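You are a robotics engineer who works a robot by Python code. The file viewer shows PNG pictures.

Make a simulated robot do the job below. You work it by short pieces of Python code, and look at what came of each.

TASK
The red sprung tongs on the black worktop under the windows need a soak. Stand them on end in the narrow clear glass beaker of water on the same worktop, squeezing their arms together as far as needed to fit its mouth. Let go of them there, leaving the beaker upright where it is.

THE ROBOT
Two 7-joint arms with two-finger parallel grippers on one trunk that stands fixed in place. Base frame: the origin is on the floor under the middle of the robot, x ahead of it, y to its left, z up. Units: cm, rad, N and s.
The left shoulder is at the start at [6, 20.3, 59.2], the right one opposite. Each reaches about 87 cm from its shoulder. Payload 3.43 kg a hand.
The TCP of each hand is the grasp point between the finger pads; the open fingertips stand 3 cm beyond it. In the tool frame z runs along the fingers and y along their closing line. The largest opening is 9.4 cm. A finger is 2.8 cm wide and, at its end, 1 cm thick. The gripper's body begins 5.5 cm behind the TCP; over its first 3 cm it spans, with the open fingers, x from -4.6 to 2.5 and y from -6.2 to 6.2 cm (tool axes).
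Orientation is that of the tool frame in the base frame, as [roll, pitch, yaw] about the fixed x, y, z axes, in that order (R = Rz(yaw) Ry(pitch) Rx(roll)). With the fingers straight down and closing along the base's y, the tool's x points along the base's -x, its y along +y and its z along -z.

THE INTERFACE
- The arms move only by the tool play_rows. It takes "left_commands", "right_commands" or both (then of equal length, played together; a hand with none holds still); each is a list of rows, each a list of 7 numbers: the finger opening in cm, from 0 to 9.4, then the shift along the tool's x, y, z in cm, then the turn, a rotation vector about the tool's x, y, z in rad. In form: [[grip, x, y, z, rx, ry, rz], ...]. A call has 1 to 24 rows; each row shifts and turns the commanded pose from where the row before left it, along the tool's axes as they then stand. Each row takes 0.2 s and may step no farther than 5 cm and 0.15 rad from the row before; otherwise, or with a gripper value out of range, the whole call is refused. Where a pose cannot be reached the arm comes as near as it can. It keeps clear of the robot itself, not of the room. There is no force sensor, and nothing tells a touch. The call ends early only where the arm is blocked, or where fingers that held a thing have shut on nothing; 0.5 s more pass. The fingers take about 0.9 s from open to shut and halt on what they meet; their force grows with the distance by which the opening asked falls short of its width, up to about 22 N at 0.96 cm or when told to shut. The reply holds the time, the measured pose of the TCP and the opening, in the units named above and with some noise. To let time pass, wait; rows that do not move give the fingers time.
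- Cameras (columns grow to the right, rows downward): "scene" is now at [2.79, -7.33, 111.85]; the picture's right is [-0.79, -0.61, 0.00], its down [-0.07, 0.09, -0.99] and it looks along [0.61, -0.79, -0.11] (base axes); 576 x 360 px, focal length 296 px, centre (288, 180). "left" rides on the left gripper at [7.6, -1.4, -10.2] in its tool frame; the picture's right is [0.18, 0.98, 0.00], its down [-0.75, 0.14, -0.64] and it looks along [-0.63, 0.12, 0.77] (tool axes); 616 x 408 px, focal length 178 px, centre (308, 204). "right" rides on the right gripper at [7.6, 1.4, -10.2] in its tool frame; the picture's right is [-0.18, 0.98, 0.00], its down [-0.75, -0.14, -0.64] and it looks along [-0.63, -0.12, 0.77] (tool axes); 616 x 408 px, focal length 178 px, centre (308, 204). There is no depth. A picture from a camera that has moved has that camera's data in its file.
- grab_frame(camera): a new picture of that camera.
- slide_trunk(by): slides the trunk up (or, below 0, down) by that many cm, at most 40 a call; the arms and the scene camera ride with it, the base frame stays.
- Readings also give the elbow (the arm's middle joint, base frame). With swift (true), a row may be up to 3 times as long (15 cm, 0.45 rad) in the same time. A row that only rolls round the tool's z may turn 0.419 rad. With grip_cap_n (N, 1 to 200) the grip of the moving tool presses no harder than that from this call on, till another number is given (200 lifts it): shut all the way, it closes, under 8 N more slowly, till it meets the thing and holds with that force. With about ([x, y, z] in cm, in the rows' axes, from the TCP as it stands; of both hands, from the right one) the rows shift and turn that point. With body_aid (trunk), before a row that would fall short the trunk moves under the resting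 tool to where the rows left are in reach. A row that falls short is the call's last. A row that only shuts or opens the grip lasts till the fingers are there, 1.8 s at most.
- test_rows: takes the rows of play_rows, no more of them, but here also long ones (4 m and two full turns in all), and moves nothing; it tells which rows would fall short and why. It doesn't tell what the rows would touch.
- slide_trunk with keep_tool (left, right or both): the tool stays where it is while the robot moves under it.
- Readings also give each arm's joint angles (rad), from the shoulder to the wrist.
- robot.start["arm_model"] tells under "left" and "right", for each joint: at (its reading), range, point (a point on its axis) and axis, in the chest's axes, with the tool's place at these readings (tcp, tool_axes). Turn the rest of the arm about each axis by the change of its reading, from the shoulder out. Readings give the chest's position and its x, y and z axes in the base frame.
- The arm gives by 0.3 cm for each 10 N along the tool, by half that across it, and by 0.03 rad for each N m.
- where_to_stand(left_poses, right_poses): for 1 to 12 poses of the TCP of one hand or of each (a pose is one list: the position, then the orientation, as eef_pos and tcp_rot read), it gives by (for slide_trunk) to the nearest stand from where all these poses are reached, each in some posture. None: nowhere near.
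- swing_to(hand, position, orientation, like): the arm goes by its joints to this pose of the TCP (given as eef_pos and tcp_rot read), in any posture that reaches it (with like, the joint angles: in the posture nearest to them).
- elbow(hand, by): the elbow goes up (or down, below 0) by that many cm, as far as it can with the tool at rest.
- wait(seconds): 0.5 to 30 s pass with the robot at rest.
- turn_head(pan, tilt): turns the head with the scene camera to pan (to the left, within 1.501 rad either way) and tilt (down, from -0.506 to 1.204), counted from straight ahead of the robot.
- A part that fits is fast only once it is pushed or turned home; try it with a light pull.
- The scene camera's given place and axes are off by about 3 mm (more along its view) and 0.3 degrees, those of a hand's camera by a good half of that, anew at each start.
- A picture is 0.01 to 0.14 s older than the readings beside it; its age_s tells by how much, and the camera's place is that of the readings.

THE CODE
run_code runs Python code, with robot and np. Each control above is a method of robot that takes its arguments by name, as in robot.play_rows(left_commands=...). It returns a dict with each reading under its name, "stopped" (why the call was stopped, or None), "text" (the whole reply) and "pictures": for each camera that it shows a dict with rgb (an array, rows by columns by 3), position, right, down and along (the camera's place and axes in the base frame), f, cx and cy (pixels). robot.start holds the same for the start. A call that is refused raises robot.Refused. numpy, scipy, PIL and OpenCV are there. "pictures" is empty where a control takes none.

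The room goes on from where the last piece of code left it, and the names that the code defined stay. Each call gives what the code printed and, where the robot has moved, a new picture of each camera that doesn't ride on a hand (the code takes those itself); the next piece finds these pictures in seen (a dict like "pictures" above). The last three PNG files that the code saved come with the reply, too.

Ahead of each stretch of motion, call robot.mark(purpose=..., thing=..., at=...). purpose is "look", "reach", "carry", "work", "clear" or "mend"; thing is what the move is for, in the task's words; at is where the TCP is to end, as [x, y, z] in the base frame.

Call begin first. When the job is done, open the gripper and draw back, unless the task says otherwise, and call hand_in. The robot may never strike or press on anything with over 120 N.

Request:
begin()

```text
The code runs in /workdir/runs/start0.
clock: 0.0
left_eef_pos: [42.41, 20.2, 85.69]
left_tcp_rot: [3.141, -0.002, -3.141]
left_width: 9.41
left_joint angles: [-0.38, 0.185, 0.049, 1.143, -0.351, 1.943, 0.321]
left_elbow: [14.84, 28.01, 91.73]
right_eef_pos: [15.15, -47.45, 85.66]
right_tcp_rot: [-3.141, -0.002, -3.141]
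right_width: 9.41
right_joint angles: [1.368, -0.461, 0.202, 1.408, -0.045, 1.861, -1.192]
right_elbow: [4.15, -20.22, 93.47]
trunk travel left (down, up): [-14.7, 10.3]
chest position: [0.16, 0.01, 59.14]
chest axes: [[1.0, 0.0, -0.0013], [0.0, 1.0, 0.0003], [0.0013, -0.0003, 1.0]]
head pan, tilt: [-0.913, 0.113]
at 0 s; pictures: scene
```

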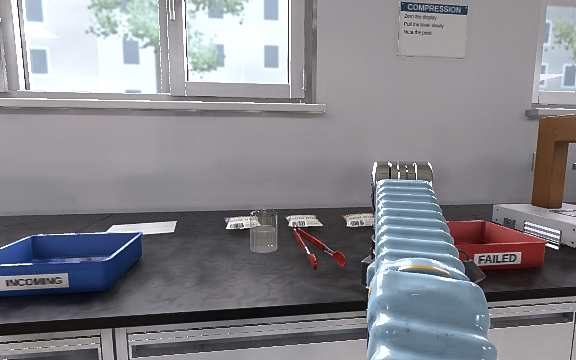

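```python
from PIL import Image
import cv2, json
print(robot.start.keys())
print(robot.start["arm_model"])
def save(p,name,scale=1,crop=None):
    im=Image.fromarray(p['rgb'].astype(np.uint8))
    if crop: im=im.crop(crop)
    if scale!=1: im=im.resize((int(im.width*scale),int(im.height*scale)),Image.LANCZOS)
    im.save(name)
r=robot.grab_frame(camera='scene'); print(r['text']); S0=r['pictures']['scene']
print({k:v for k,v in S0.items() if k!='rgb'})
save(S0,'s0.png',6,(210,185,390,295))
r=robot.grab_frame(camera='right'); R0=r['pictures']['right']; save(R0,'r0.png',2)
print({k:v for k,v in R0.items() if k!='rgb'})
r=robot.grab_frame(camera='left'); L0=r['pictures']['left']; save(L0,'l0.png',2)
```

```text
dict_keys(['stopped', 'text', 'clock', 'left_eef_pos', 'left_tcp_rot', 'left_width', 'left_joint angles', 'left_elbow', 'right_eef_pos', 'right_tcp_rot', 'right_width', 'right_joint angles', 'right_elbow', 'trunk travel left (down, up)', 'chest position', 'chest axes', 'head pan, tilt', 'pictures', 'arm_model'])
{'left': {'at': [-0.38048, 0.18518, 0.04835, 1.14284, -0.35116, 1.94255, 0.32114], 'range': [[-2.25147, 2.25147], [-1.46608, 2.05949], [-2.56563, 2.56563], [0.03491, 2.56563], [-2.86234, 2.86234], [-2.00713, 2.00713], [-3.00197, 3.00197]], 'point': [[5.94, 14.75, -15.1], [5.92, 20.3, 0.11], [7.67, 23.11, 9.86], [15.01, 28.04, 32.49], [23.18, 26.65, 39.38], [42.21, 20.31, 47.24], [42.22, 20.31, 40.24]], 'axis': [[-0.0012, 0.3432, 0.9393], [0.3718, 0.8721, -0.3182], [-0.1697, -0.2731, -0.9469], [0.4154, 0.8515, -0.3201], [-0.8835, 0.2939, -0.3648], [0.3156, 0.9489, 0.0002], [-0.0016, 0.0004, 1.0]], 'slides': [False, False, False, False, False, False, False], 'tcp': [42.24, 20.31, 26.74], 'tool_axes': [[-1.0, 0.0, -0.0016], [0.0, 1.0, -0.0003], [0.0016, -0.0004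, -1.0]]}, 'right': {'at': [1.36834, -0.46094, 0.20333, 1.40883, -0.04573, 1.86139, -1.19136], 'range': [[-2.25147, 2.25147], [-1.46608, 2.05949], [-2.56563, 2.56563], [0.03491, 2.56563], [-2.86234, 2.86234], [-2.00713, 2.00713], [-3.00197, 3.00197]], 'point': [[5.94, -14.72, -15.09], [5.92, -20.26, 0.12], [4.99, -19.21, 10.32], [4.18, -20.1, 34.59], [7.22, -28.21, 41.0], [14.86, -47.38, 47.18], [14.87, -47.38, 40.18]], 'axis': [[0.0012, 0.3426, -0.9395], [0.9795, 0.1889, 0.0701], [-0.0907, 0.1025, 0.9906], [0.923, 0.3822, 0.0449], [0.3544, -0.8899, 0.2873], [0.9289, 0.3704, 0.0012], [0.0015, -0.0003, -1.0]], 'slides': [False, False, False, False, False, False, False], 'tcp': [14.89, -47.39, 26.68], 'tool_axes': [[-1.0, 0.0, -0.0015], [0.0, 1.0, -0.0003], [0.0015, -0.0003, -1.0]]}}
taken
{'position': array([  2.79,  -7.33, 111.85]), 'right': array([-0.7912, -0.6116,  0.0008]), 'down': array([-0.0702,  0.0896, -0.9935]), 'along': array([ 0.6075, -0.7861, -0.1138]), 'f': 295.6, 'cx': 288.0, 'cy': 180.0, 'age_s': 0.031}
{'position': array([  7.54, -46.06,  95.79]), 'right': array([0.184 , 0.9829, 0.0012]), 'down': array([ 0.7532, -0.1417,  0.6423]), 'along': array([ 0.6315, -0.1174, -0.7664]), 'f': 178.0, 'cx': 308.0, 'cy': 204.0, 'age_s': 0.04}
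at 0 s; pictures: s0.png, r0.png, l0.png
```

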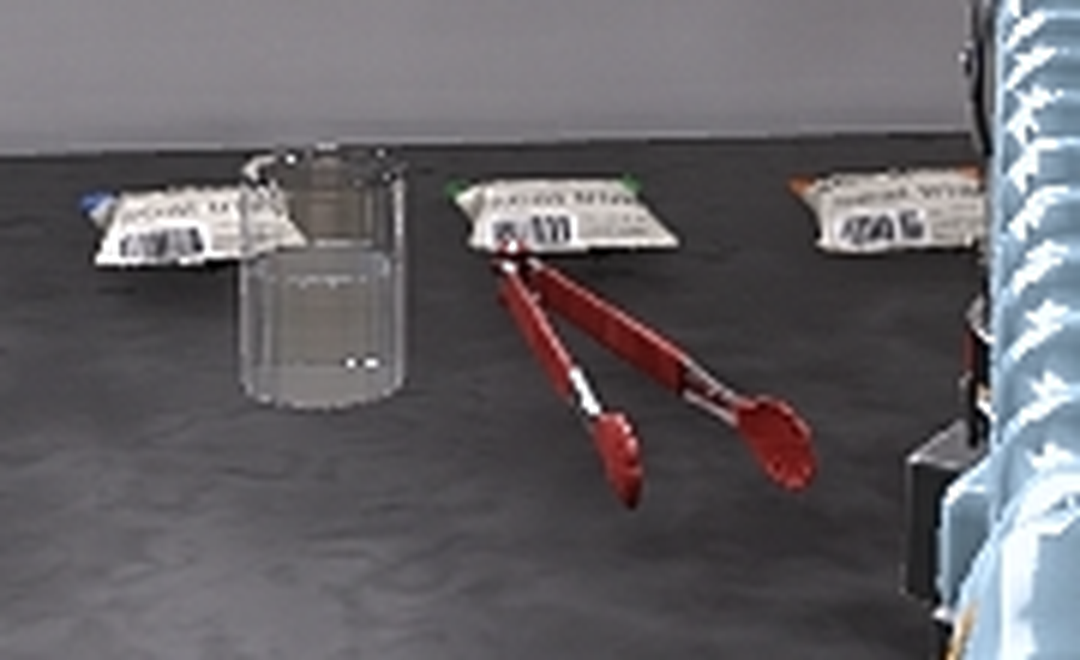

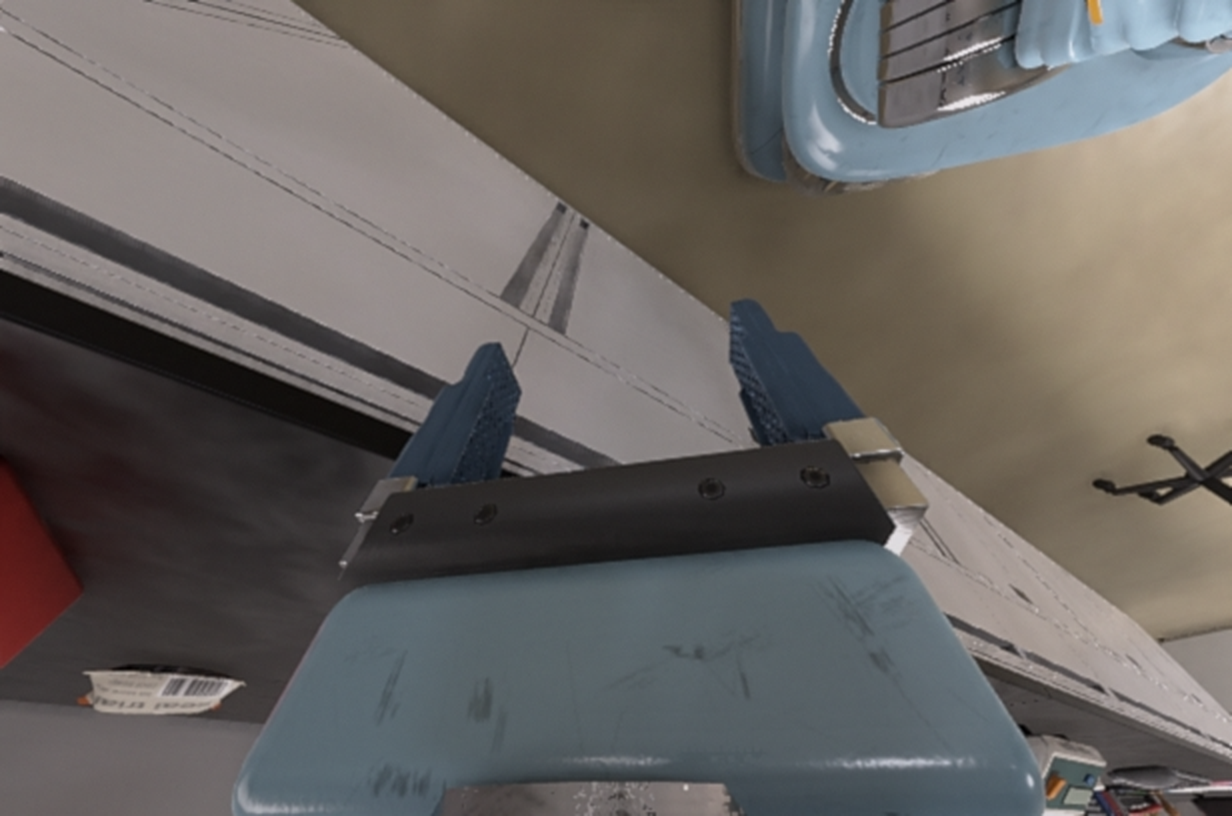

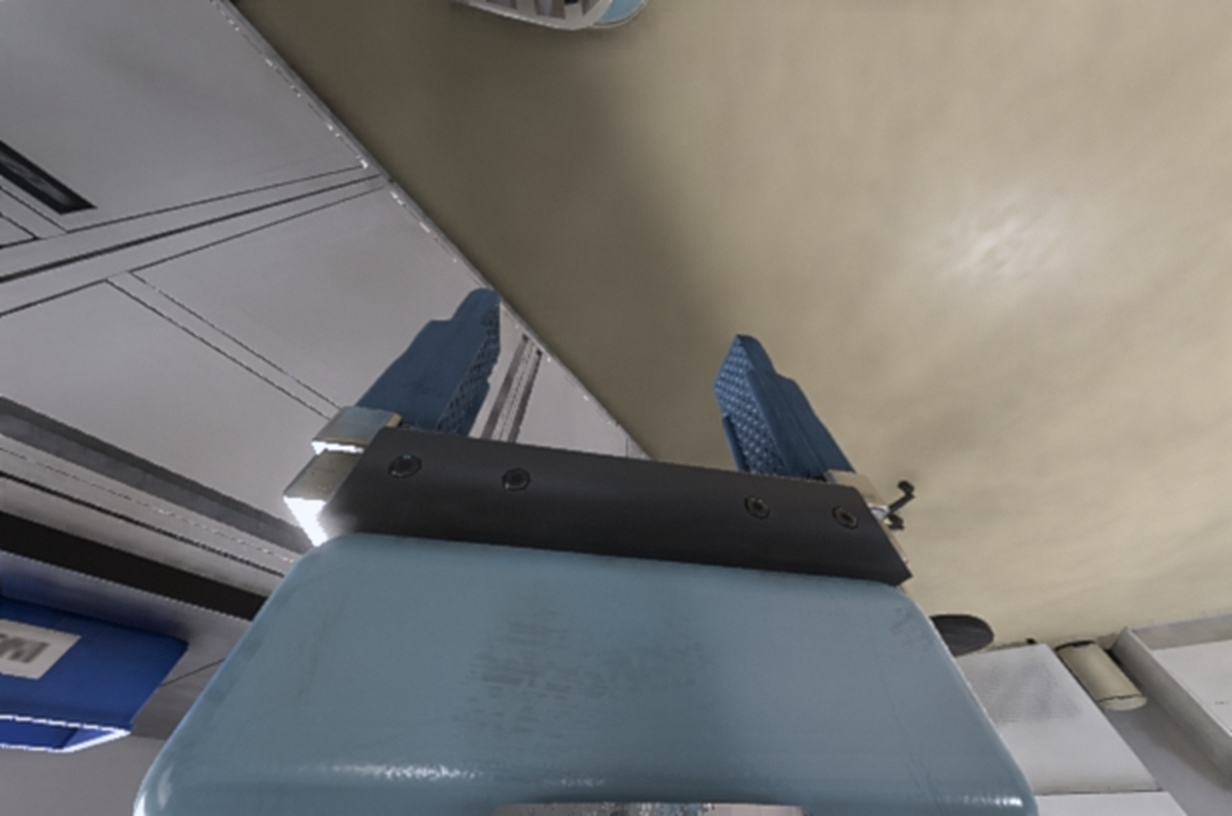

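```python
save(S0,'s0.png',3)
save(R0,'r0.png',5,(0,110,280,380))
save(L0,'l0.png',6,(0,200,200,408))
```

```text
at 0 s; pictures: s0.png, r0.png, l0.png
```

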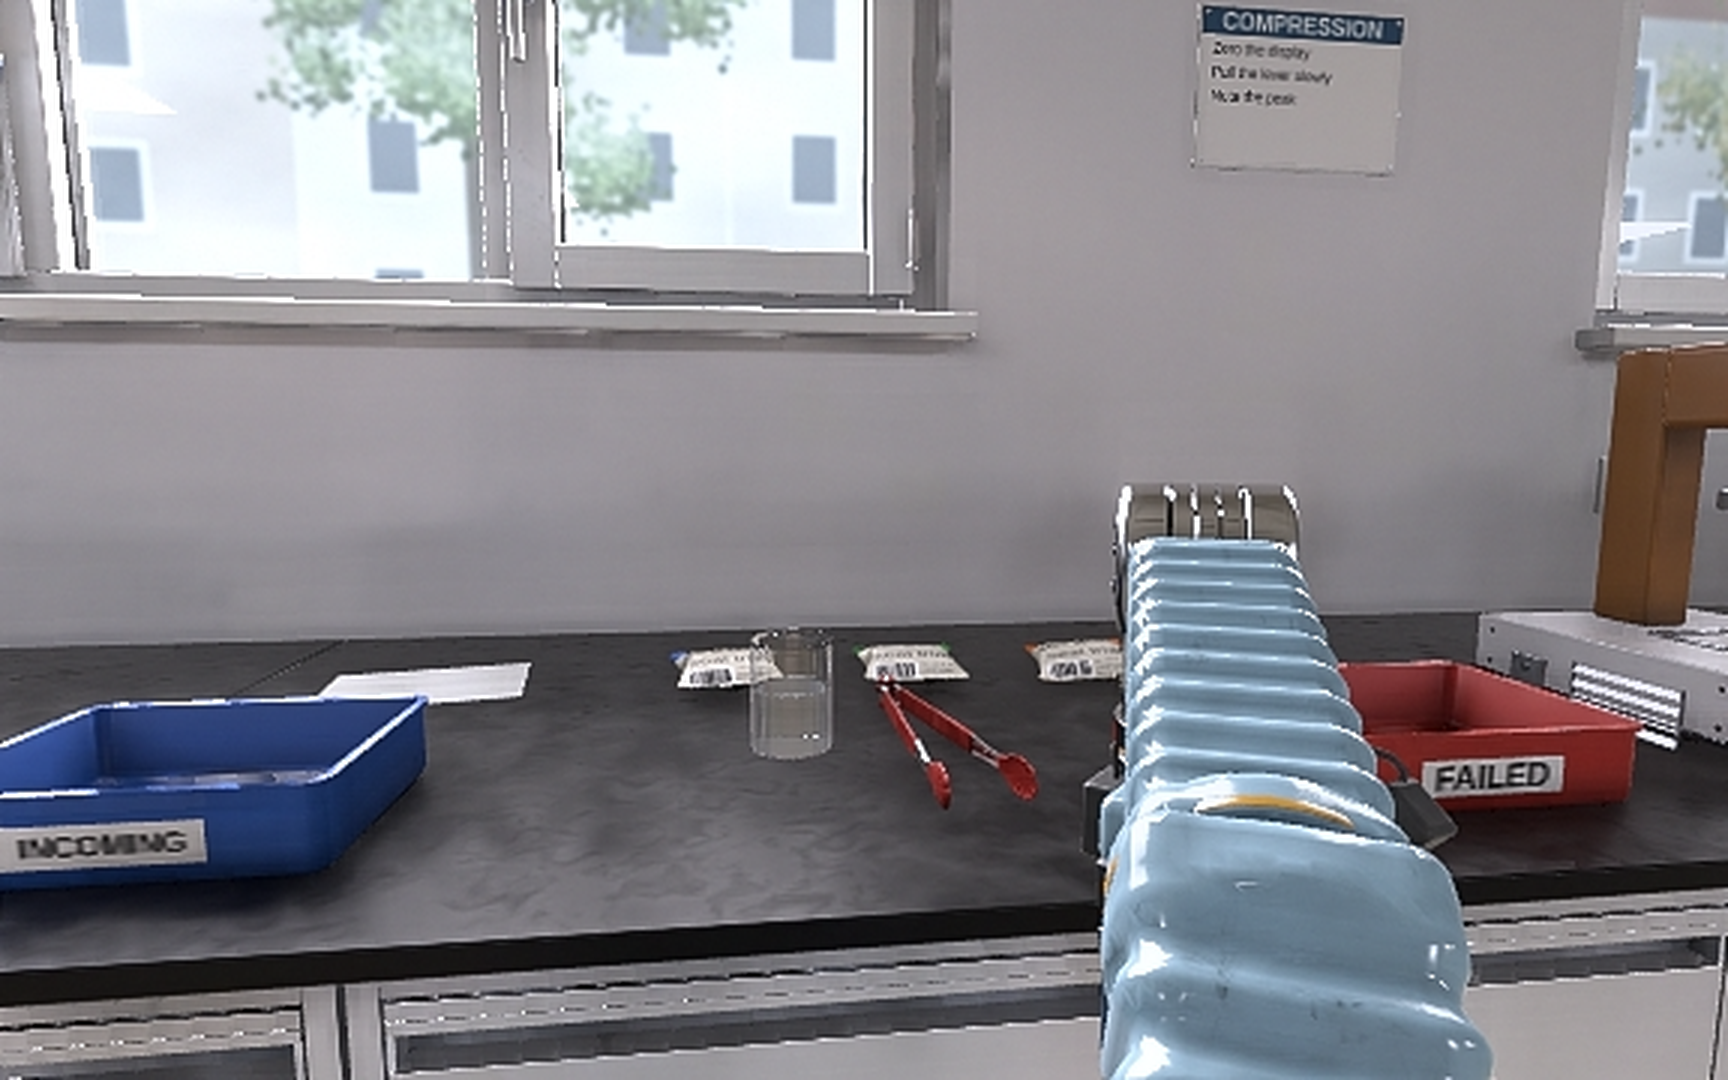

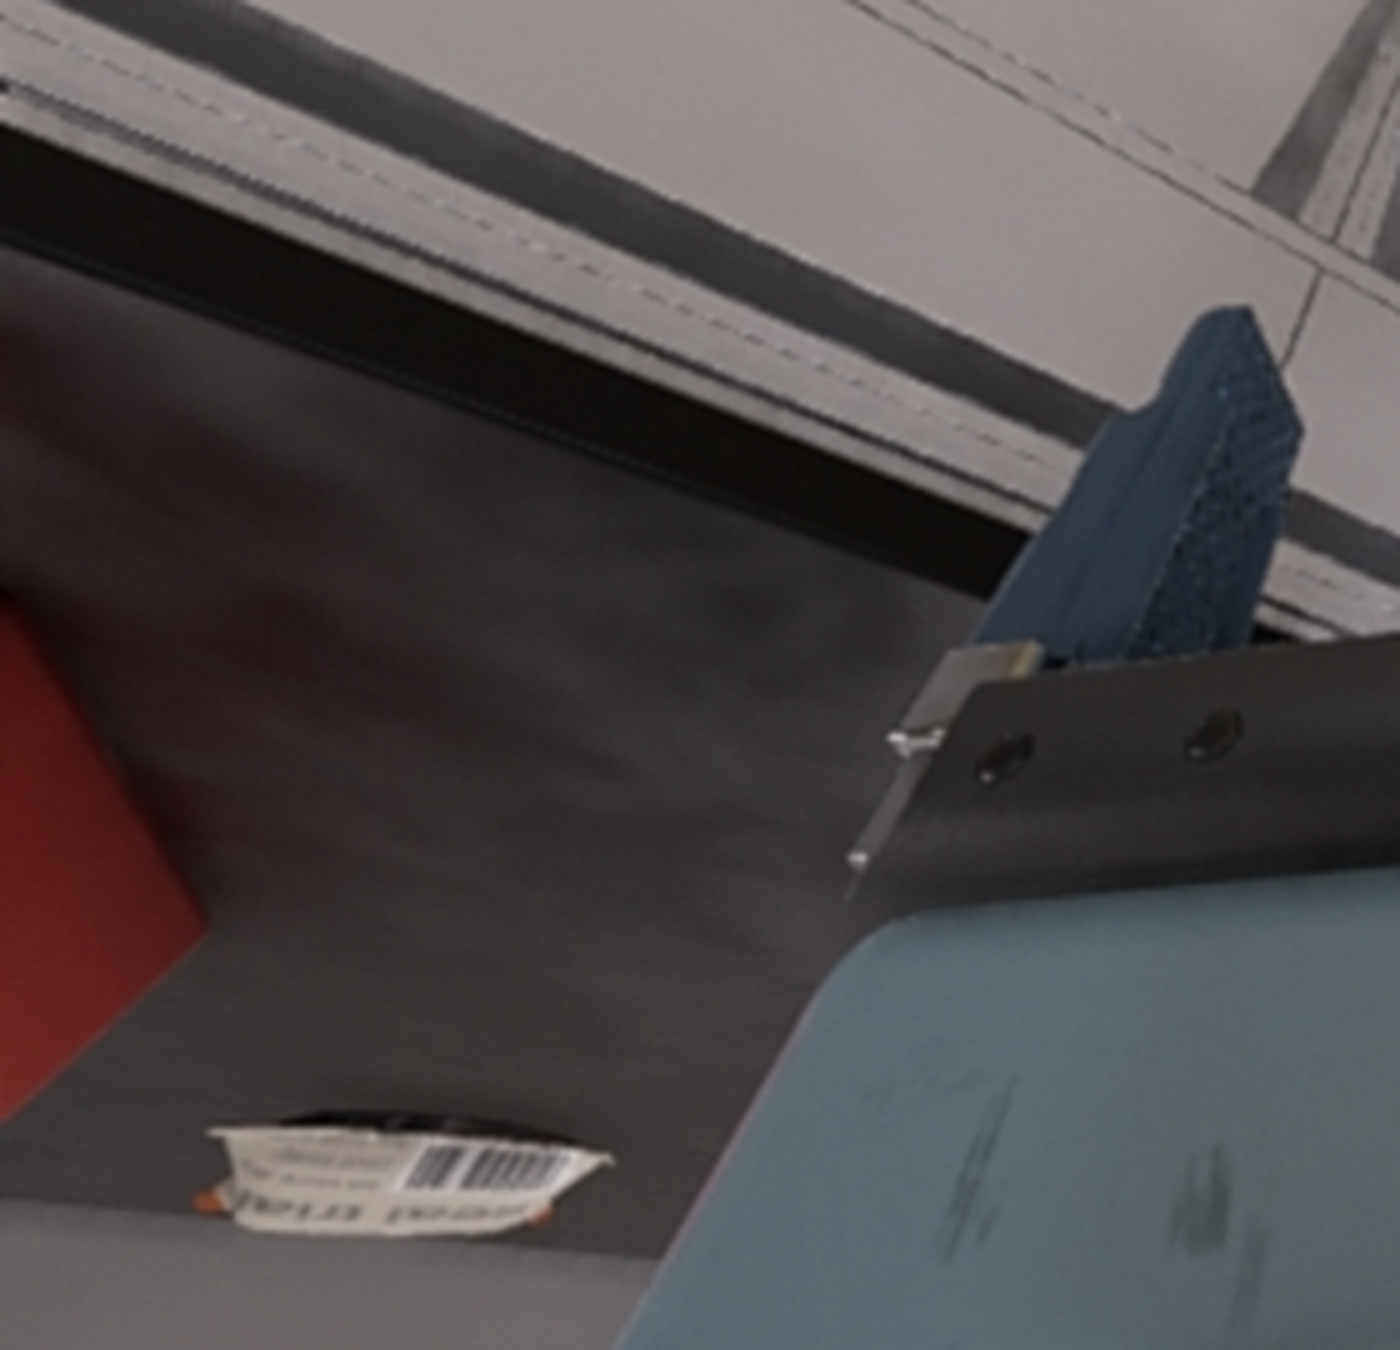

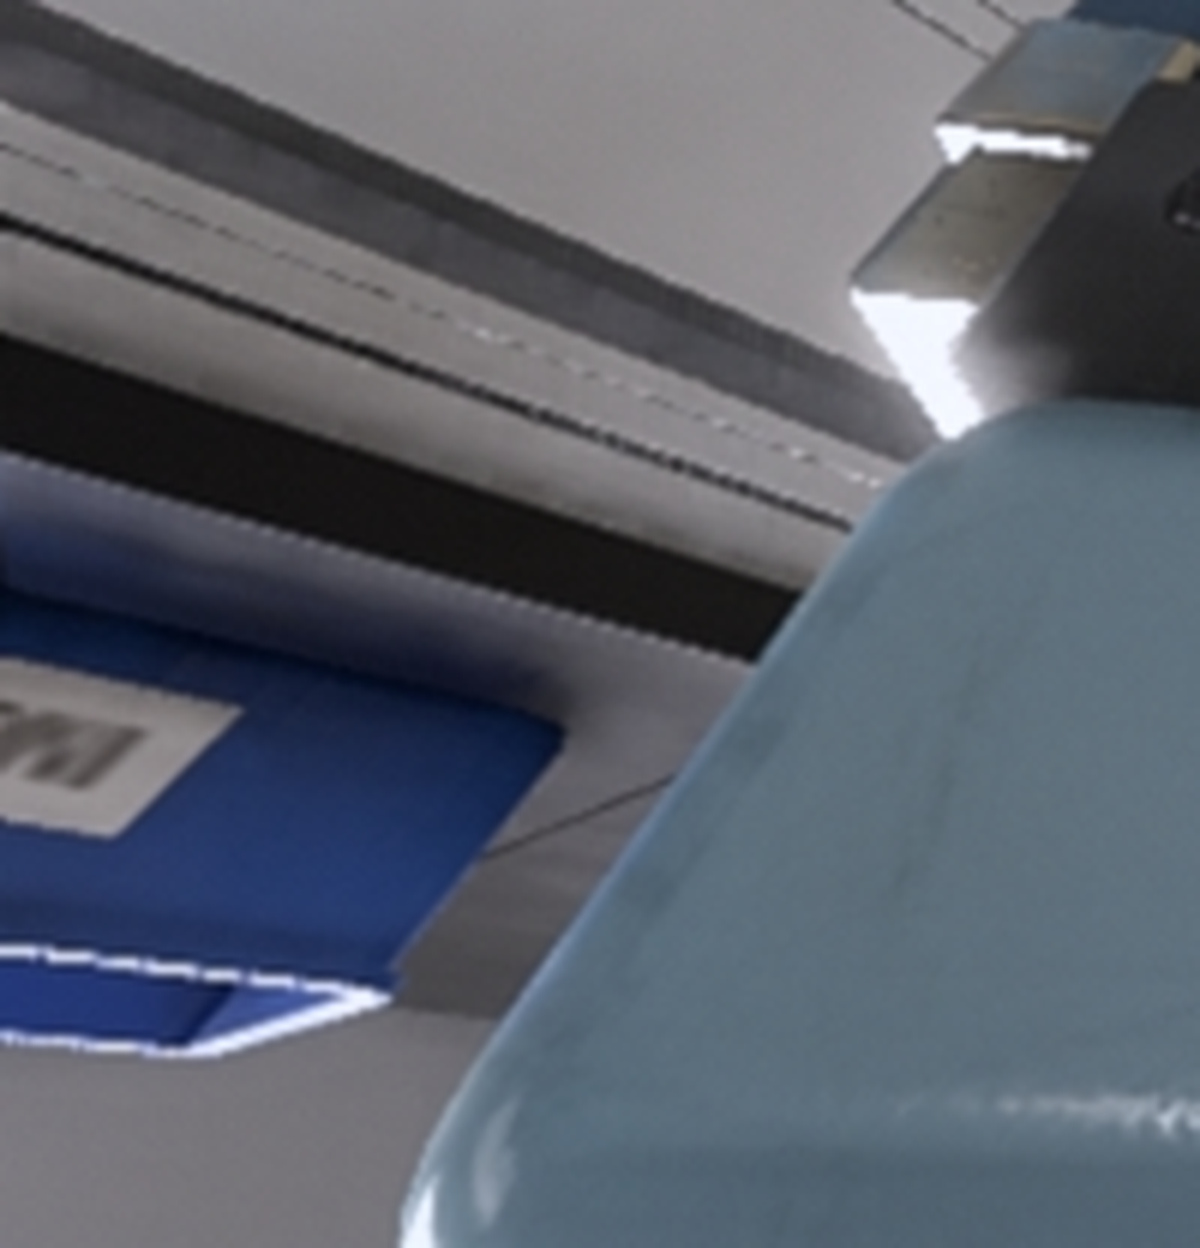

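```python
from scipy.spatial.transform import Rotation as Rot
from scipy.optimize import least_squares
np.set_printoptions(precision=3,suppress=True)
def ray(p,u,v):
    d=np.array(p['along'])+np.array(p['right'])*(u-p['cx'])/p['f']+np.array(p['down'])*(v-p['cy'])/p['f']
    return np.array(p['position'],float),d/np.linalg.norm(d)
def onz(p,u,v,z):
    o,d=ray(p,u,v); return o+d*(z-o[2])/d[2]
def proj(p,X):
    X=np.array(X,float)-p['position']
    z=X@p['along']
    return np.stack([p['cx']+p['f']*(X@p['right'])/z,p['cy']+p['f']*(X@p['down'])/z],-1)
def tri(obs):
    A=np.zeros((3,3));b=np.zeros(3)
    for p,u,v in obs:
        o,d=ray(p,u,v);M=np.eye(3)-np.outer(d,d);A+=M;b+=M@o
    X=np.linalg.solve(A,b)
    return X,[proj(p,X)-[u,v] for p,u,v in obs]
es=[(0,972/3),(1100/3,900/3),(1728/3,861/3)]
er=[(0,110+238/5),(985/5,110+598/5)]
el=[(0,200+451/6),(750/6,200+661/6)]
for z in [70,72,74,75,76,77,78,80,82]:
    P=[onz(S0,*e,z) for e in es]
    d=P[-1]-P[0]; d/=np.linalg.norm(d); n=np.array([-d[1],d[0],0])
    print(z,n,[round(q@n,2) for q in P],[round(onz(R0,*e,z)@n,2) for e in er],[round(onz(L0,*e,z)@n,2) for e in el])
print(tri([(S0,210+820/6,185+248/6),(R0,612/5,110+1158/5)]))
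print(tri([(S0,210+793/6,185+184/6),(R0,548/5,110+1218/5)]))
```

```text
70 [ 0.702 -0.712  0.   ] [np.float64(80.49), np.float64(80.71), np.float64(80.49)] [np.float64(75.28), np.float64(75.28)] [np.float64(110.38), np.float64(109.74)]
72 [ 0.702 -0.712  0.   ] [np.float64(76.98), np.float64(77.2), np.float64(76.98)] [np.float64(72.39), np.float64(72.4)] [np.float64(102.72), np.float64(102.13)]
74 [ 0.702 -0.712  0.   ] [np.float64(73.48), np.float64(73.68), np.float64(73.48)] [np.float64(69.51), np.float64(69.51)] [np.float64(95.07), np.float64(94.52)]
75 [ 0.702 -0.712  0.   ] [np.float64(71.73), np.float64(71.93), np.float64(71.73)] [np.float64(68.06), np.float64(68.07)] [np.float64(91.24), np.float64(90.72)]
76 [ 0.702 -0.712  0.   ] [np.float64(69.98), np.float64(70.17), np.float64(69.98)] [np.float64(66.62), np.float64(66.63)] [np.float64(87.41), np.float64(86.92)]
77 [ 0.702 -0.712  0.   ] [np.float64(68.22), np.float64(68.41), np.float64(68.22)] [np.float64(65.18), np.float64(65.19)] [np.float64(83.58), np.float64(83.12)]
78 [ 0.702 -0.712  0.   ] [np.float64(66.47), np.float64(66.66), np.float64(66.47)] [np.float64(63.74), np.float64(63.74)] [np.float64(79.76), np.float64(79.31)]
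80 [ 0.702 -0.712  0.   ] [np.float64(62.97), np.float64(63.14), np.float64(62.97)] [np.float64(60.85), np.float64(60.86)] [np.float64(72.1), np.float64(71.71)]
82 [ 0.702 -0.712  0.   ] [np.float64(59.47), np.float64(59.63), np.float64(59.47)] [np.float64(57.97), np.float64(57.97)] [np.float64(64.44), np.float64(64.1)]
(array([ 44.064, -90.993,  86.337]), [array([-0.356,  0.818]), array([-1.76 ,  1.487])])
(array([  50.82 , -100.793,   86.832]), [array([-0.534,  1.067]), array([-2.481,  2.011])])
at 0 s; pictures: none, as the robot has not moved
```

```python
def s(u,v): return (210+u/6,185+v/6)
for Z in [84.3,85]:
    print('Z',Z)
    print('tipL bottom',onz(S0,*s(632,507),Z),'tipR bottom',onz(S0,*s(795,490),Z))
    print('tipL c',onz(S0,*s(622,460),Z+1.8),'tipR c',onz(S0,*s(778,445),Z+1.8))
    print('hinge',onz(S0,*s(512,250),Z+2.2),onz(S0,*s(503,298),Z))
    print('beaker front',onz(S0,*s(325,409),Z),'L',onz(S0,*s(243,385),Z),'R',onz(S0,*s(405,385),Z))
    c=onz(S0,*s(324,385),Z); print(c)
    for h in [9,10,11,12]: print(h,(proj(S0,c+[0,0,h])-[210,185])*6)
    print('wall',onz(S0,288,210,Z)@np.array([.702,-.712,0]))
    print('green bag',onz(S0,*s(470,247),Z+1.5),onz(S0,*s(678,243),Z+1.5))
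save(S0,'s0.png',12,(240,200,355,275))
```

```text
Z 84.3
tipL bottom [ 36.89 -61.53  84.3 ] tipR bottom [ 32.797 -66.697  84.3  ]
tipL c [ 37.242 -61.353  86.1  ] tipR c [ 33.332 -66.257  86.1  ]
hinge [ 56.819 -81.062  86.5  ] [ 56.396 -79.706  84.3  ]
beaker front [ 52.864 -62.052  84.3  ] L [ 57.787 -62.017  84.3  ] R [ 52.05  -66.473  84.3  ]
[ 54.919 -64.245  84.3  ]
9 [322.308 188.434]
10 [322.115 166.277]
11 [321.921 144.056]
12 [321.727 121.77 ]
wall 132.29015662037932
green bag [ 60.48  -82.178  85.8  ] [ 51.935 -89.861  85.8  ]
Z 85
tipL bottom [ 36.023 -60.153  85.   ] tipR bottom [ 32.034 -65.189  85.   ]
tipL c [ 36.306 -59.884  86.8  ] tipR c [ 32.502 -64.655  86.8  ]
hinge [ 55.327 -79.026  87.2  ] [ 55.034 -77.867  85.   ]
beaker front [ 51.592 -60.661  85.   ] L [ 56.39  -60.628  85.   ] R [ 50.798 -64.97   85.   ]
[ 53.594 -62.799  85.   ]
9 [322.263 183.241]
10 [322.065 160.49 ]
11 [321.865 137.672]
12 [321.666 114.785]
wall 129.11125166087783
green bag [ 58.93  -80.167  86.5  ] [ 50.615 -87.643  86.5  ]
at 0 s; pictures: s0.png
```

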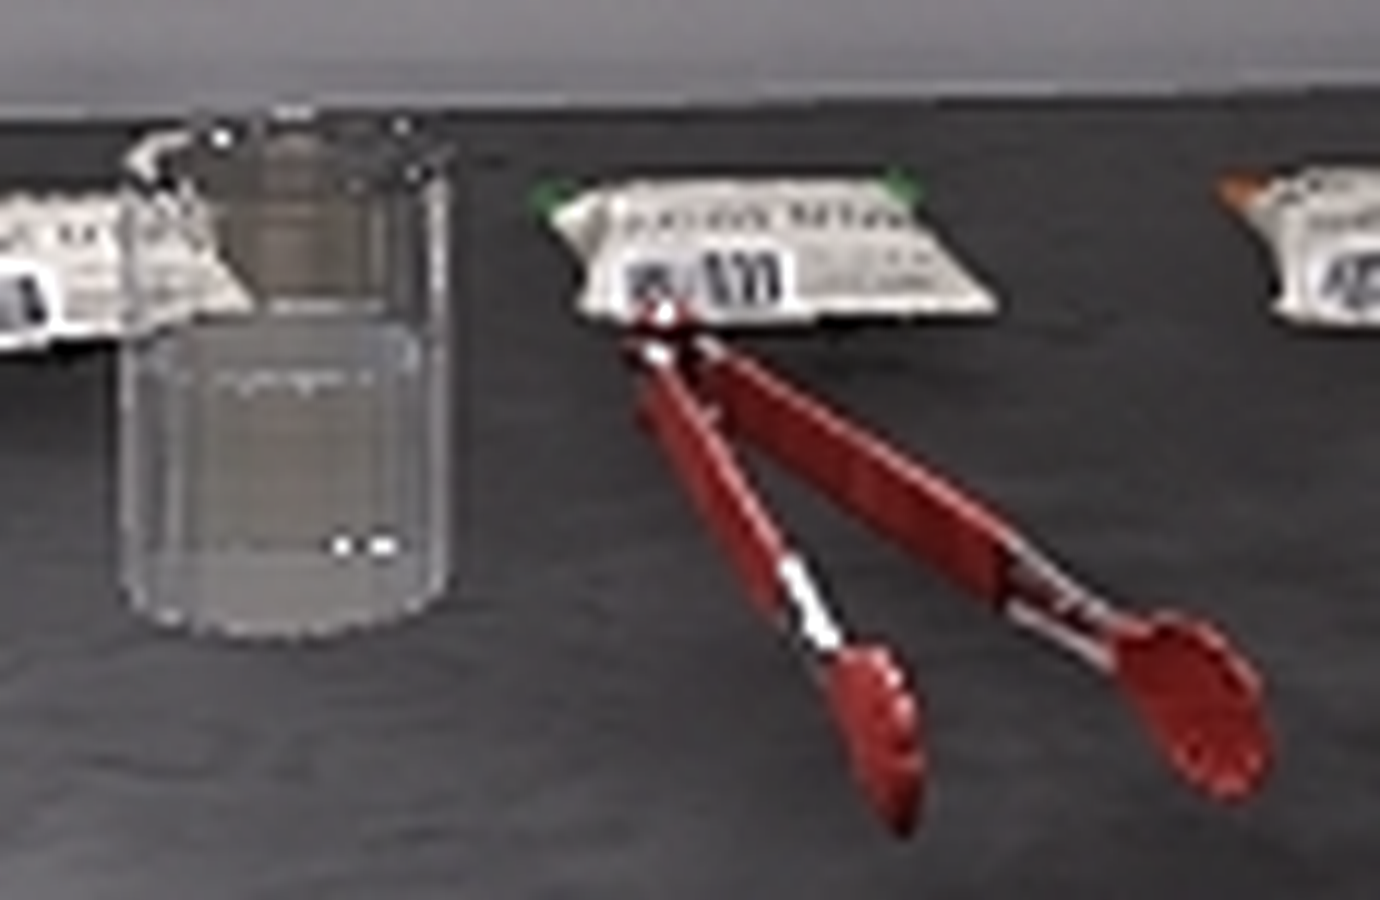

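```python
AM=robot.start['arm_model']['right']
q_at=np.array(AM['at']);RNG=np.array(AM['range']);PT=np.array(AM['point']);AX=np.array(AM['axis']);AX/=np.linalg.norm(AX,axis=1)[:,None]
TCP0=np.array(AM['tcp']);RT0=np.array(AM['tool_axes']).T
CH0=np.array(robot.start['chest position']);CA=np.array(robot.start['chest axes']).T
def fk(q,ch):
    R=np.eye(3);t=np.zeros(3);pts=[]
    for i in range(7):
        pts.append(R@PT[i]+t)
        Ri=Rot.from_rotvec(AX[i]*(q[i]-q_at[i])).as_matrix()
        t=R@(PT[i]-Ri@PT[i])+t;R=R@Ri
    return ch+CA@(R@TCP0+t),CA@R@RT0,np.array(pts)@CA.T+ch
print(fk(q_at,CH0))
def eul(R): return Rot.from_matrix(R).as_euler('xyz')
def toolR(az,el,camtop=True):
    # tool z at azimuth az, elevation el; y horizontal
    z=np.array([np.cos(az)*np.cos(el),np.sin(az)*np.cos(el),np.sin(el)])
    x=np.array([-np.cos(az)*np.sin(el),-np.sin(az)*np.sin(el),np.cos(el)])
    if not camtop:x=-x
    return np.stack([x,np.cross(z,x),z],1)
tip=np.array([33.5,-62,86.3]);hin=np.array([55.5,-79.3,86.3]);ax=(hin-tip)/np.linalg.norm(hin-tip);az=np.arctan2(ax[1],ax[0]);print(np.degrees(az),np.linalg.norm(hin-tip))
for d in [13,16,19,21]:
    for th in [15,20,25,30,35,40,45]:
        out=[]
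        for ct in [True,False]:
            R=toolR(az,np.radians(th-90),ct);p=tip+ax*d-R[:,2]*2.2
            r=robot.where_to_stand(right_poses=[list(p)+list(eul(R))])
            out.append(r['text'][:70] if isinstance(r,dict) else r)
        print(d,th,out)
```

```text
(array([ 15.085, -47.388,  85.786]), array([[-1., -0.,  0.],
       [ 0.,  1.,  0.],
       [-0.,  0., -1.]]), array([[  6.08 , -14.705,  44.038],
       [  6.08 , -20.25 ,  59.246],
       [  5.163, -19.203,  69.448],
       [  4.385, -20.1  ,  93.719],
       [  7.433, -28.212, 100.122],
       [ 15.081, -47.384, 106.286],
       [ 15.082, -47.382,  99.286]]))
-38.1802230860391 27.98731855680354
13 15 ['by: None', 'by: None']
13 20 ['by: None', 'by: None']
13 25 ['by: None', 'by: None']
13 30 ['by: None', 'by: None']
13 35 ['by: 10.0', 'by: 10.0']
13 40 ['by: 10.0', 'by: 10.0']
13 45 ['by: 10.0', 'by: 10.0']
16 15 ['by: None', 'by: None']
16 20 ['by: None', 'by: None']
16 25 ['by: None', 'by: None']
16 30 ['by: None', 'by: None']
16 35 ['by: None', 'by: None']
16 40 ['by: 10.0', 'by: 10.0']
16 45 ['by: 10.0', 'by: 10.0']
19 15 ['by: None', 'by: None']
19 20 ['by: None', 'by: None']
19 25 ['by: None', 'by: None']
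19 30 ['by: None', 'by: None']
19 35 ['by: None', 'by: None']
19 40 ['by: None', 'by: None']
19 45 ['by: 10.0', 'by: 10.0']
21 15 ['by: None', 'by: None']
21 20 ['by: None', 'by: None']
21 25 ['by: None', 'by: None']
21 30 ['by: None', 'by: None']
21 35 ['by: None', 'by: None']
21 40 ['by: None', 'by: None']
21 45 ['by: None', 'by: None']
at 0 s; pictures: scene
```

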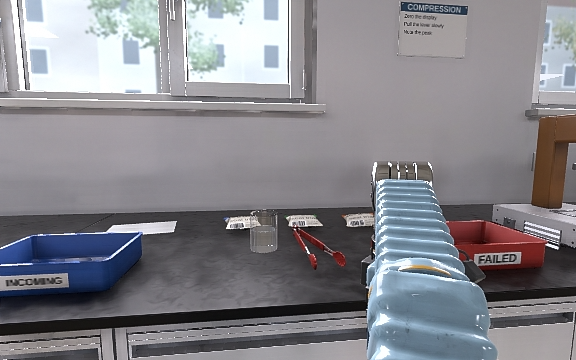

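```python
CHT=CH0+[0,0,10.3]
def ik(p,R,q0,ch=CHT,m=0.03,w=0.02):
    def f(q):
        P,Q,_=fk(q,ch)
        return np.r_[P-p,30*Rot.from_matrix(Q@R.T).as_rotvec(),w*(q-q0)]
    r=least_squares(f,np.clip(q0,RNG[:,0]+m+1e-3,RNG[:,1]-m-1e-3),bounds=(RNG[:,0]+m,RNG[:,1]-m))
    return r.x,np.linalg.norm(r.fun[:6])
for e in [0.035,0.2,0.3,0.4,0.6,0.8,1.0,1.4]:
    q=q_at.copy();q[3]=e;P=fk(q,CH0)[2];print(e,np.linalg.norm(P[5]-P[1]))
for d in [11,13,16,19]:
    for th in [20,25,30,35,40,45]:
        R=toolR(az,np.radians(th-90),False);p=tip+ax*d-R[:,2]*2.2
        q,e=ik(p,R,q_at)
        print(d,th,q,round(e,2),round(np.linalg.norm(p-R[:,2]*20.5-fk(q,CHT)[2][1]),1))
```

```text
0.035 66.11529132856114
0.2 66.39755107640194
0.3 66.34913998376597
0.4 66.13515105309864
0.6 65.21300387527332
0.8 63.64036909237764
1.0 61.4330442737225
1.4 55.20926575508434
11 20 [ 0.809  0.399  0.128  0.588 -0.274  1.564 -0.171] 0.0 65.3
11 25 [ 0.888  0.28   0.204  0.822 -0.268  1.368 -0.146] 0.0 63.4
11 30 [ 0.966  0.194  0.26   0.991 -0.243  1.199 -0.143] 0.0 61.5
11 35 [ 1.041  0.123  0.303  1.132 -0.202  1.041 -0.158] 0.0 59.6
11 40 [ 1.113  0.062  0.339  1.255 -0.146  0.887 -0.19 ] 0.0 57.7
11 45 [ 1.183  0.009  0.37   1.365 -0.069  0.739 -0.245] 0.0 55.8
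13 20 [ 0.771  0.593  0.146  0.221 -0.327  1.726 -0.211] 0.38 66.8
13 25 [ 0.822  0.387  0.14   0.635 -0.261  1.443 -0.166] 0.0 65.0
13 30 [ 0.896  0.278  0.206  0.856 -0.252  1.25  -0.148] 0.0 63.1
13 35 [ 0.967  0.197  0.253  1.02  -0.225  1.081 -0.149] 0.0 61.2
13 40 [ 1.035  0.131  0.29   1.157 -0.183  0.92  -0.168] 0.0 59.3
13 45 [ 1.099  0.076  0.321  1.277 -0.125  0.766 -0.205] 0.0 57.4
16 20 [ 0.795  0.621  0.357  0.221 -0.516  1.675 -0.181] 2.36 69.2
16 25 [ 0.832  0.624  0.545  0.221 -0.657  1.632 -0.17 ] 0.79 67.4
16 30 [ 0.805  0.445  0.116  0.561 -0.238  1.372 -0.178] 0.0 65.4
16 35 [ 0.872  0.324  0.176  0.812 -0.233  1.16  -0.158] 0.0 63.5
16 40 [ 0.932  0.242  0.217  0.985 -0.21   0.983 -0.158] 0.0 61.6
16 45 [ 0.988  0.179  0.246  1.126 -0.173  0.818 -0.176] 0.0 59.7
19 20 [ 0.839  0.664  0.75   0.221 -0.874  1.642 -0.14 ] 4.37 71.7
19 25 [ 0.824  0.649  0.556  0.221 -0.678  1.573 -0.16 ] 2.79 69.8
19 30 [ 0.693  0.639 -0.376  0.221  0.169  1.495 -0.256] 1.2 67.9
19 35 [ 0.791  0.518  0.094  0.459 -0.211  1.312 -0.194] 0.0 65.9
19 40 [ 0.849  0.377  0.146  0.759 -0.209  1.072 -0.172] 0.0 64.0
19 45 [ 0.899  0.293  0.178  0.943 -0.186  0.886 -0.174] 0.0 62.1
at 0 s; pictures: none, as the robot has not moved
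```

```python
S0s=[robot.grab_frame(camera='scene')['pictures']['scene'] for i in range(8)]
def avg(ps):
    p=dict(ps[0]);p['rgb']=np.mean([q['rgb'].astype(float) for q in ps],0)
    for k in ['position','right','down','along']: p[k]=np.mean([q[k] for q in ps],0)
    return p
S0=avg(S0s)
def grab(c,n=6): return avg([robot.grab_frame(camera=c)['pictures'][c] for i in range(n)])
robot.mark(purpose='reach',thing='red sprung tongs',at=[15.2,-47.4,95.9])
st=robot.slide_trunk(by=10.3);print(st['text'])
S1=grab('scene');R1=grab('right')
print({k:v for k,v in S1.items() if k!='rgb'})
save(S1,'s1.png',12,(240,225,360,315));save(R1,'r1.png',2)
```

```text
clock: 1.9
left_eef_pos: [42.52, 20.25, 95.94]
left_tcp_rot: [3.141, -0.002, -3.141]
left_width: 9.41
left_joint angles: [-0.372, 0.185, 0.058, 1.145, -0.353, 1.943, 0.321]
left_elbow: [15.05, 27.96, 101.74]
right_eef_pos: [15.27, -47.36, 95.81]
right_tcp_rot: [-3.141, -0.002, -3.141]
right_width: 9.41
right_joint angles: [1.363, -0.461, 0.202, 1.412, -0.049, 1.859, -1.189]
right_elbow: [4.31, -20.31, 103.97]
trunk travel left (down, up): [-25.0, 0.0]
chest position: [0.03, -0.04, 69.47]
chest axes: [[1.0, 0.0, -0.0013], [0.0, 1.0, 0.0003], [0.0013, -0.0003, 1.0]]
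head pan, tilt: [-0.913, 0.113]
{'position': array([  2.8 ,  -7.34, 122.17]), 'right': array([-0.791, -0.612,  0.001]), 'down': array([-0.07 ,  0.09 , -0.994]), 'along': array([ 0.608, -0.786, -0.114]), 'f': 295.6, 'cx': 288.0, 'cy': 180.0, 'age_s': 0.046}
at 2 s; pictures: scene, s1.png, r1.png
```

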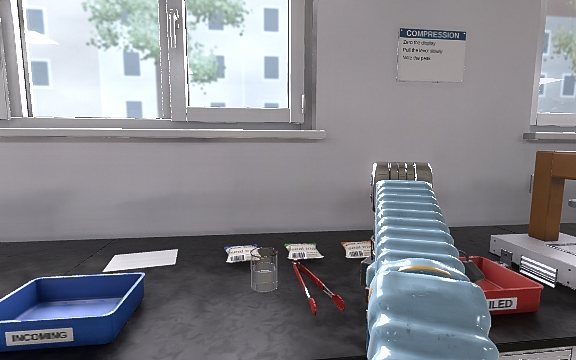

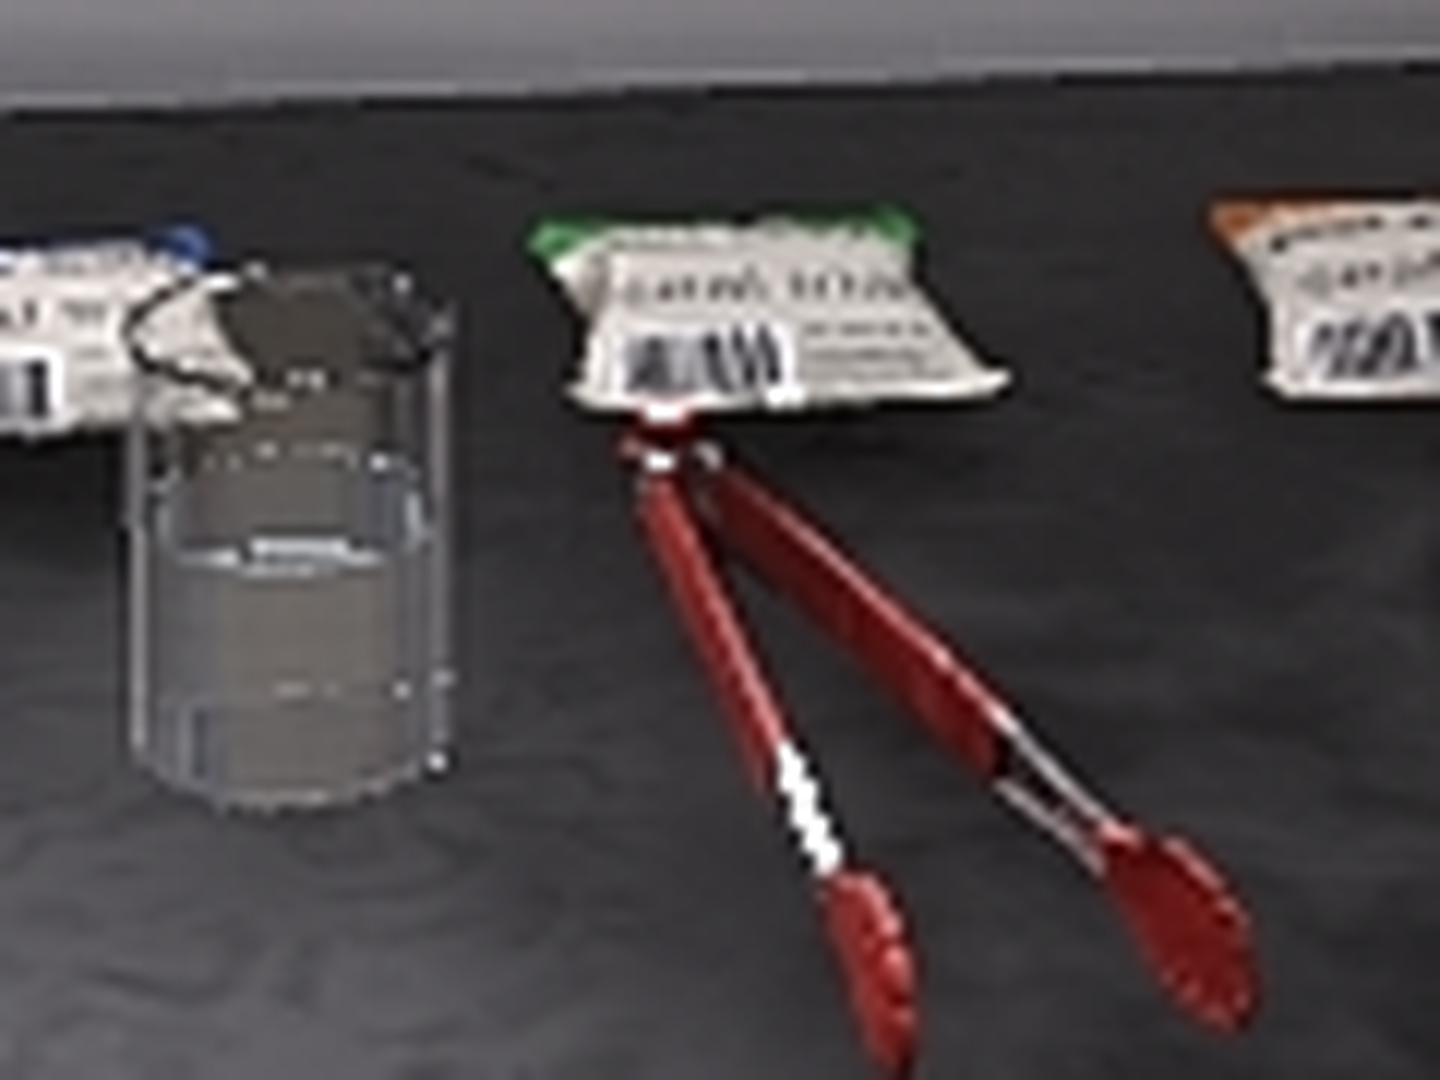

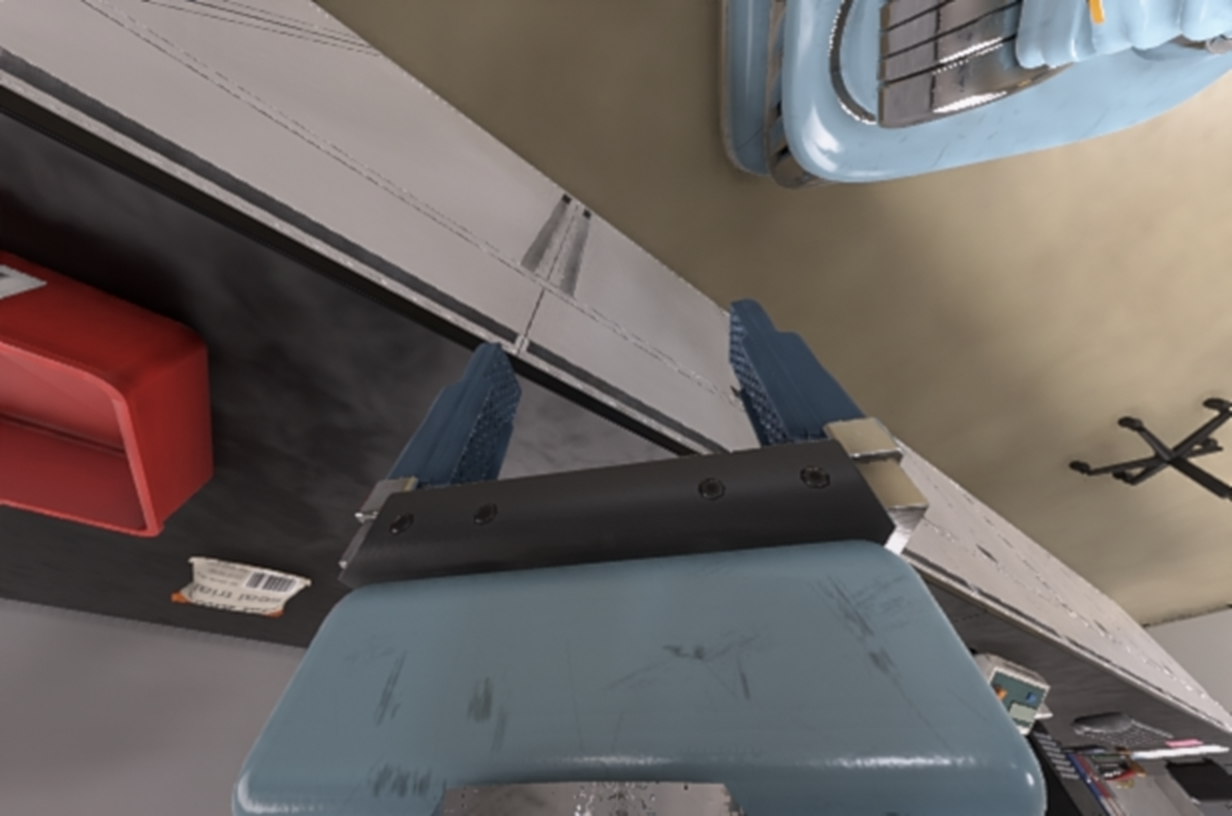

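```python
a=lambda u,v:(S0,240+u/12,200+v/12)
b=lambda u,v:(S1,240+u/12,225+v/12)
for n,p,q in [('tipR',(1225,800),(1222,1032)),('headR start',(1112,645),(1105,848)),('gripR end low',(1003,603),(998,782)),('headL start',(845,650),(838,872)),('hinge',(660,352),(660,460)),('beaker front',(290,637),(290,808)),('bag cornerR',(995,305),(1008,378)),('bag cornerL',(580,308),(570,395)),('rim L',(125,160),(125,328))]:
    print(n,tri([a(*p),b(*q)]))
# plane sweep on table texture
from scipy.ndimage import map_coordinates,gaussian_filter
def samp(p,X,g):
    uv=proj(p,X);return map_coordinates(g,[uv[...,1]-.5,uv[...,0]-.5],order=1)
def hp(p):
    g=p['rgb'].mean(2);return gaussian_filter(g,0.7)-gaussian_filter(g,4)
g0,g1=hp(S0),hp(S1)
for z in np.arange(83.5,86.6,.25):
    X=np.array([onz(S0,u,v,z) for u in range(160,300,2) for v in range(262,298)])
    print(z,np.corrcoef(samp(S0,X,g0),samp(S1,X,g1))[0,1].round(3))
```

```text
tipR (array([ 31.472, -64.056,  85.518]), [array([0.386, 0.016]), array([-0.348, -0.043])])
headR start (array([ 35.291, -66.527,  86.856]), [array([ 0.107, -0.001]), array([-0.076, -0.021])])
gripR end low (array([ 38.823, -68.335,  86.402]), [array([ 0.099, -0.002]), array([-0.071, -0.019])])
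headL start (array([ 38.057, -61.207,  87.7  ]), [array([-0.075, -0.007]), array([ 0.097, -0.01 ])])
hinge (array([ 52.579, -75.145,  87.72 ]), [array([ 0.069, -0.004]), array([-0.047, -0.018])])
beaker front (array([ 51.161, -60.128,  85.276]), [array([-0.167,  0.002]), array([ 0.178, -0.02 ])])
bag cornerR (array([ 50.204, -87.382,  86.657]), [array([ 0.786, -0.02 ]), array([-0.75 , -0.013])])
bag cornerL (array([ 57.176, -77.685,  87.498]), [array([-0.399, -0.015]), array([ 0.414, -0.007])])
rim L (array([ 55.774, -60.068,  94.77 ]), [array([-0.27 ,  0.001]), array([ 0.278, -0.028])])
83.5 -0.02
83.75 0.072
84.0 0.191
84.25 0.316
84.5 0.453
84.75 0.587
85.0 0.688
85.25 0.744
85.5 0.754
85.75 0.698
86.0 0.587
86.25 0.445
86.5 0.284
at 2 s; pictures: none, as the robot has not moved
```

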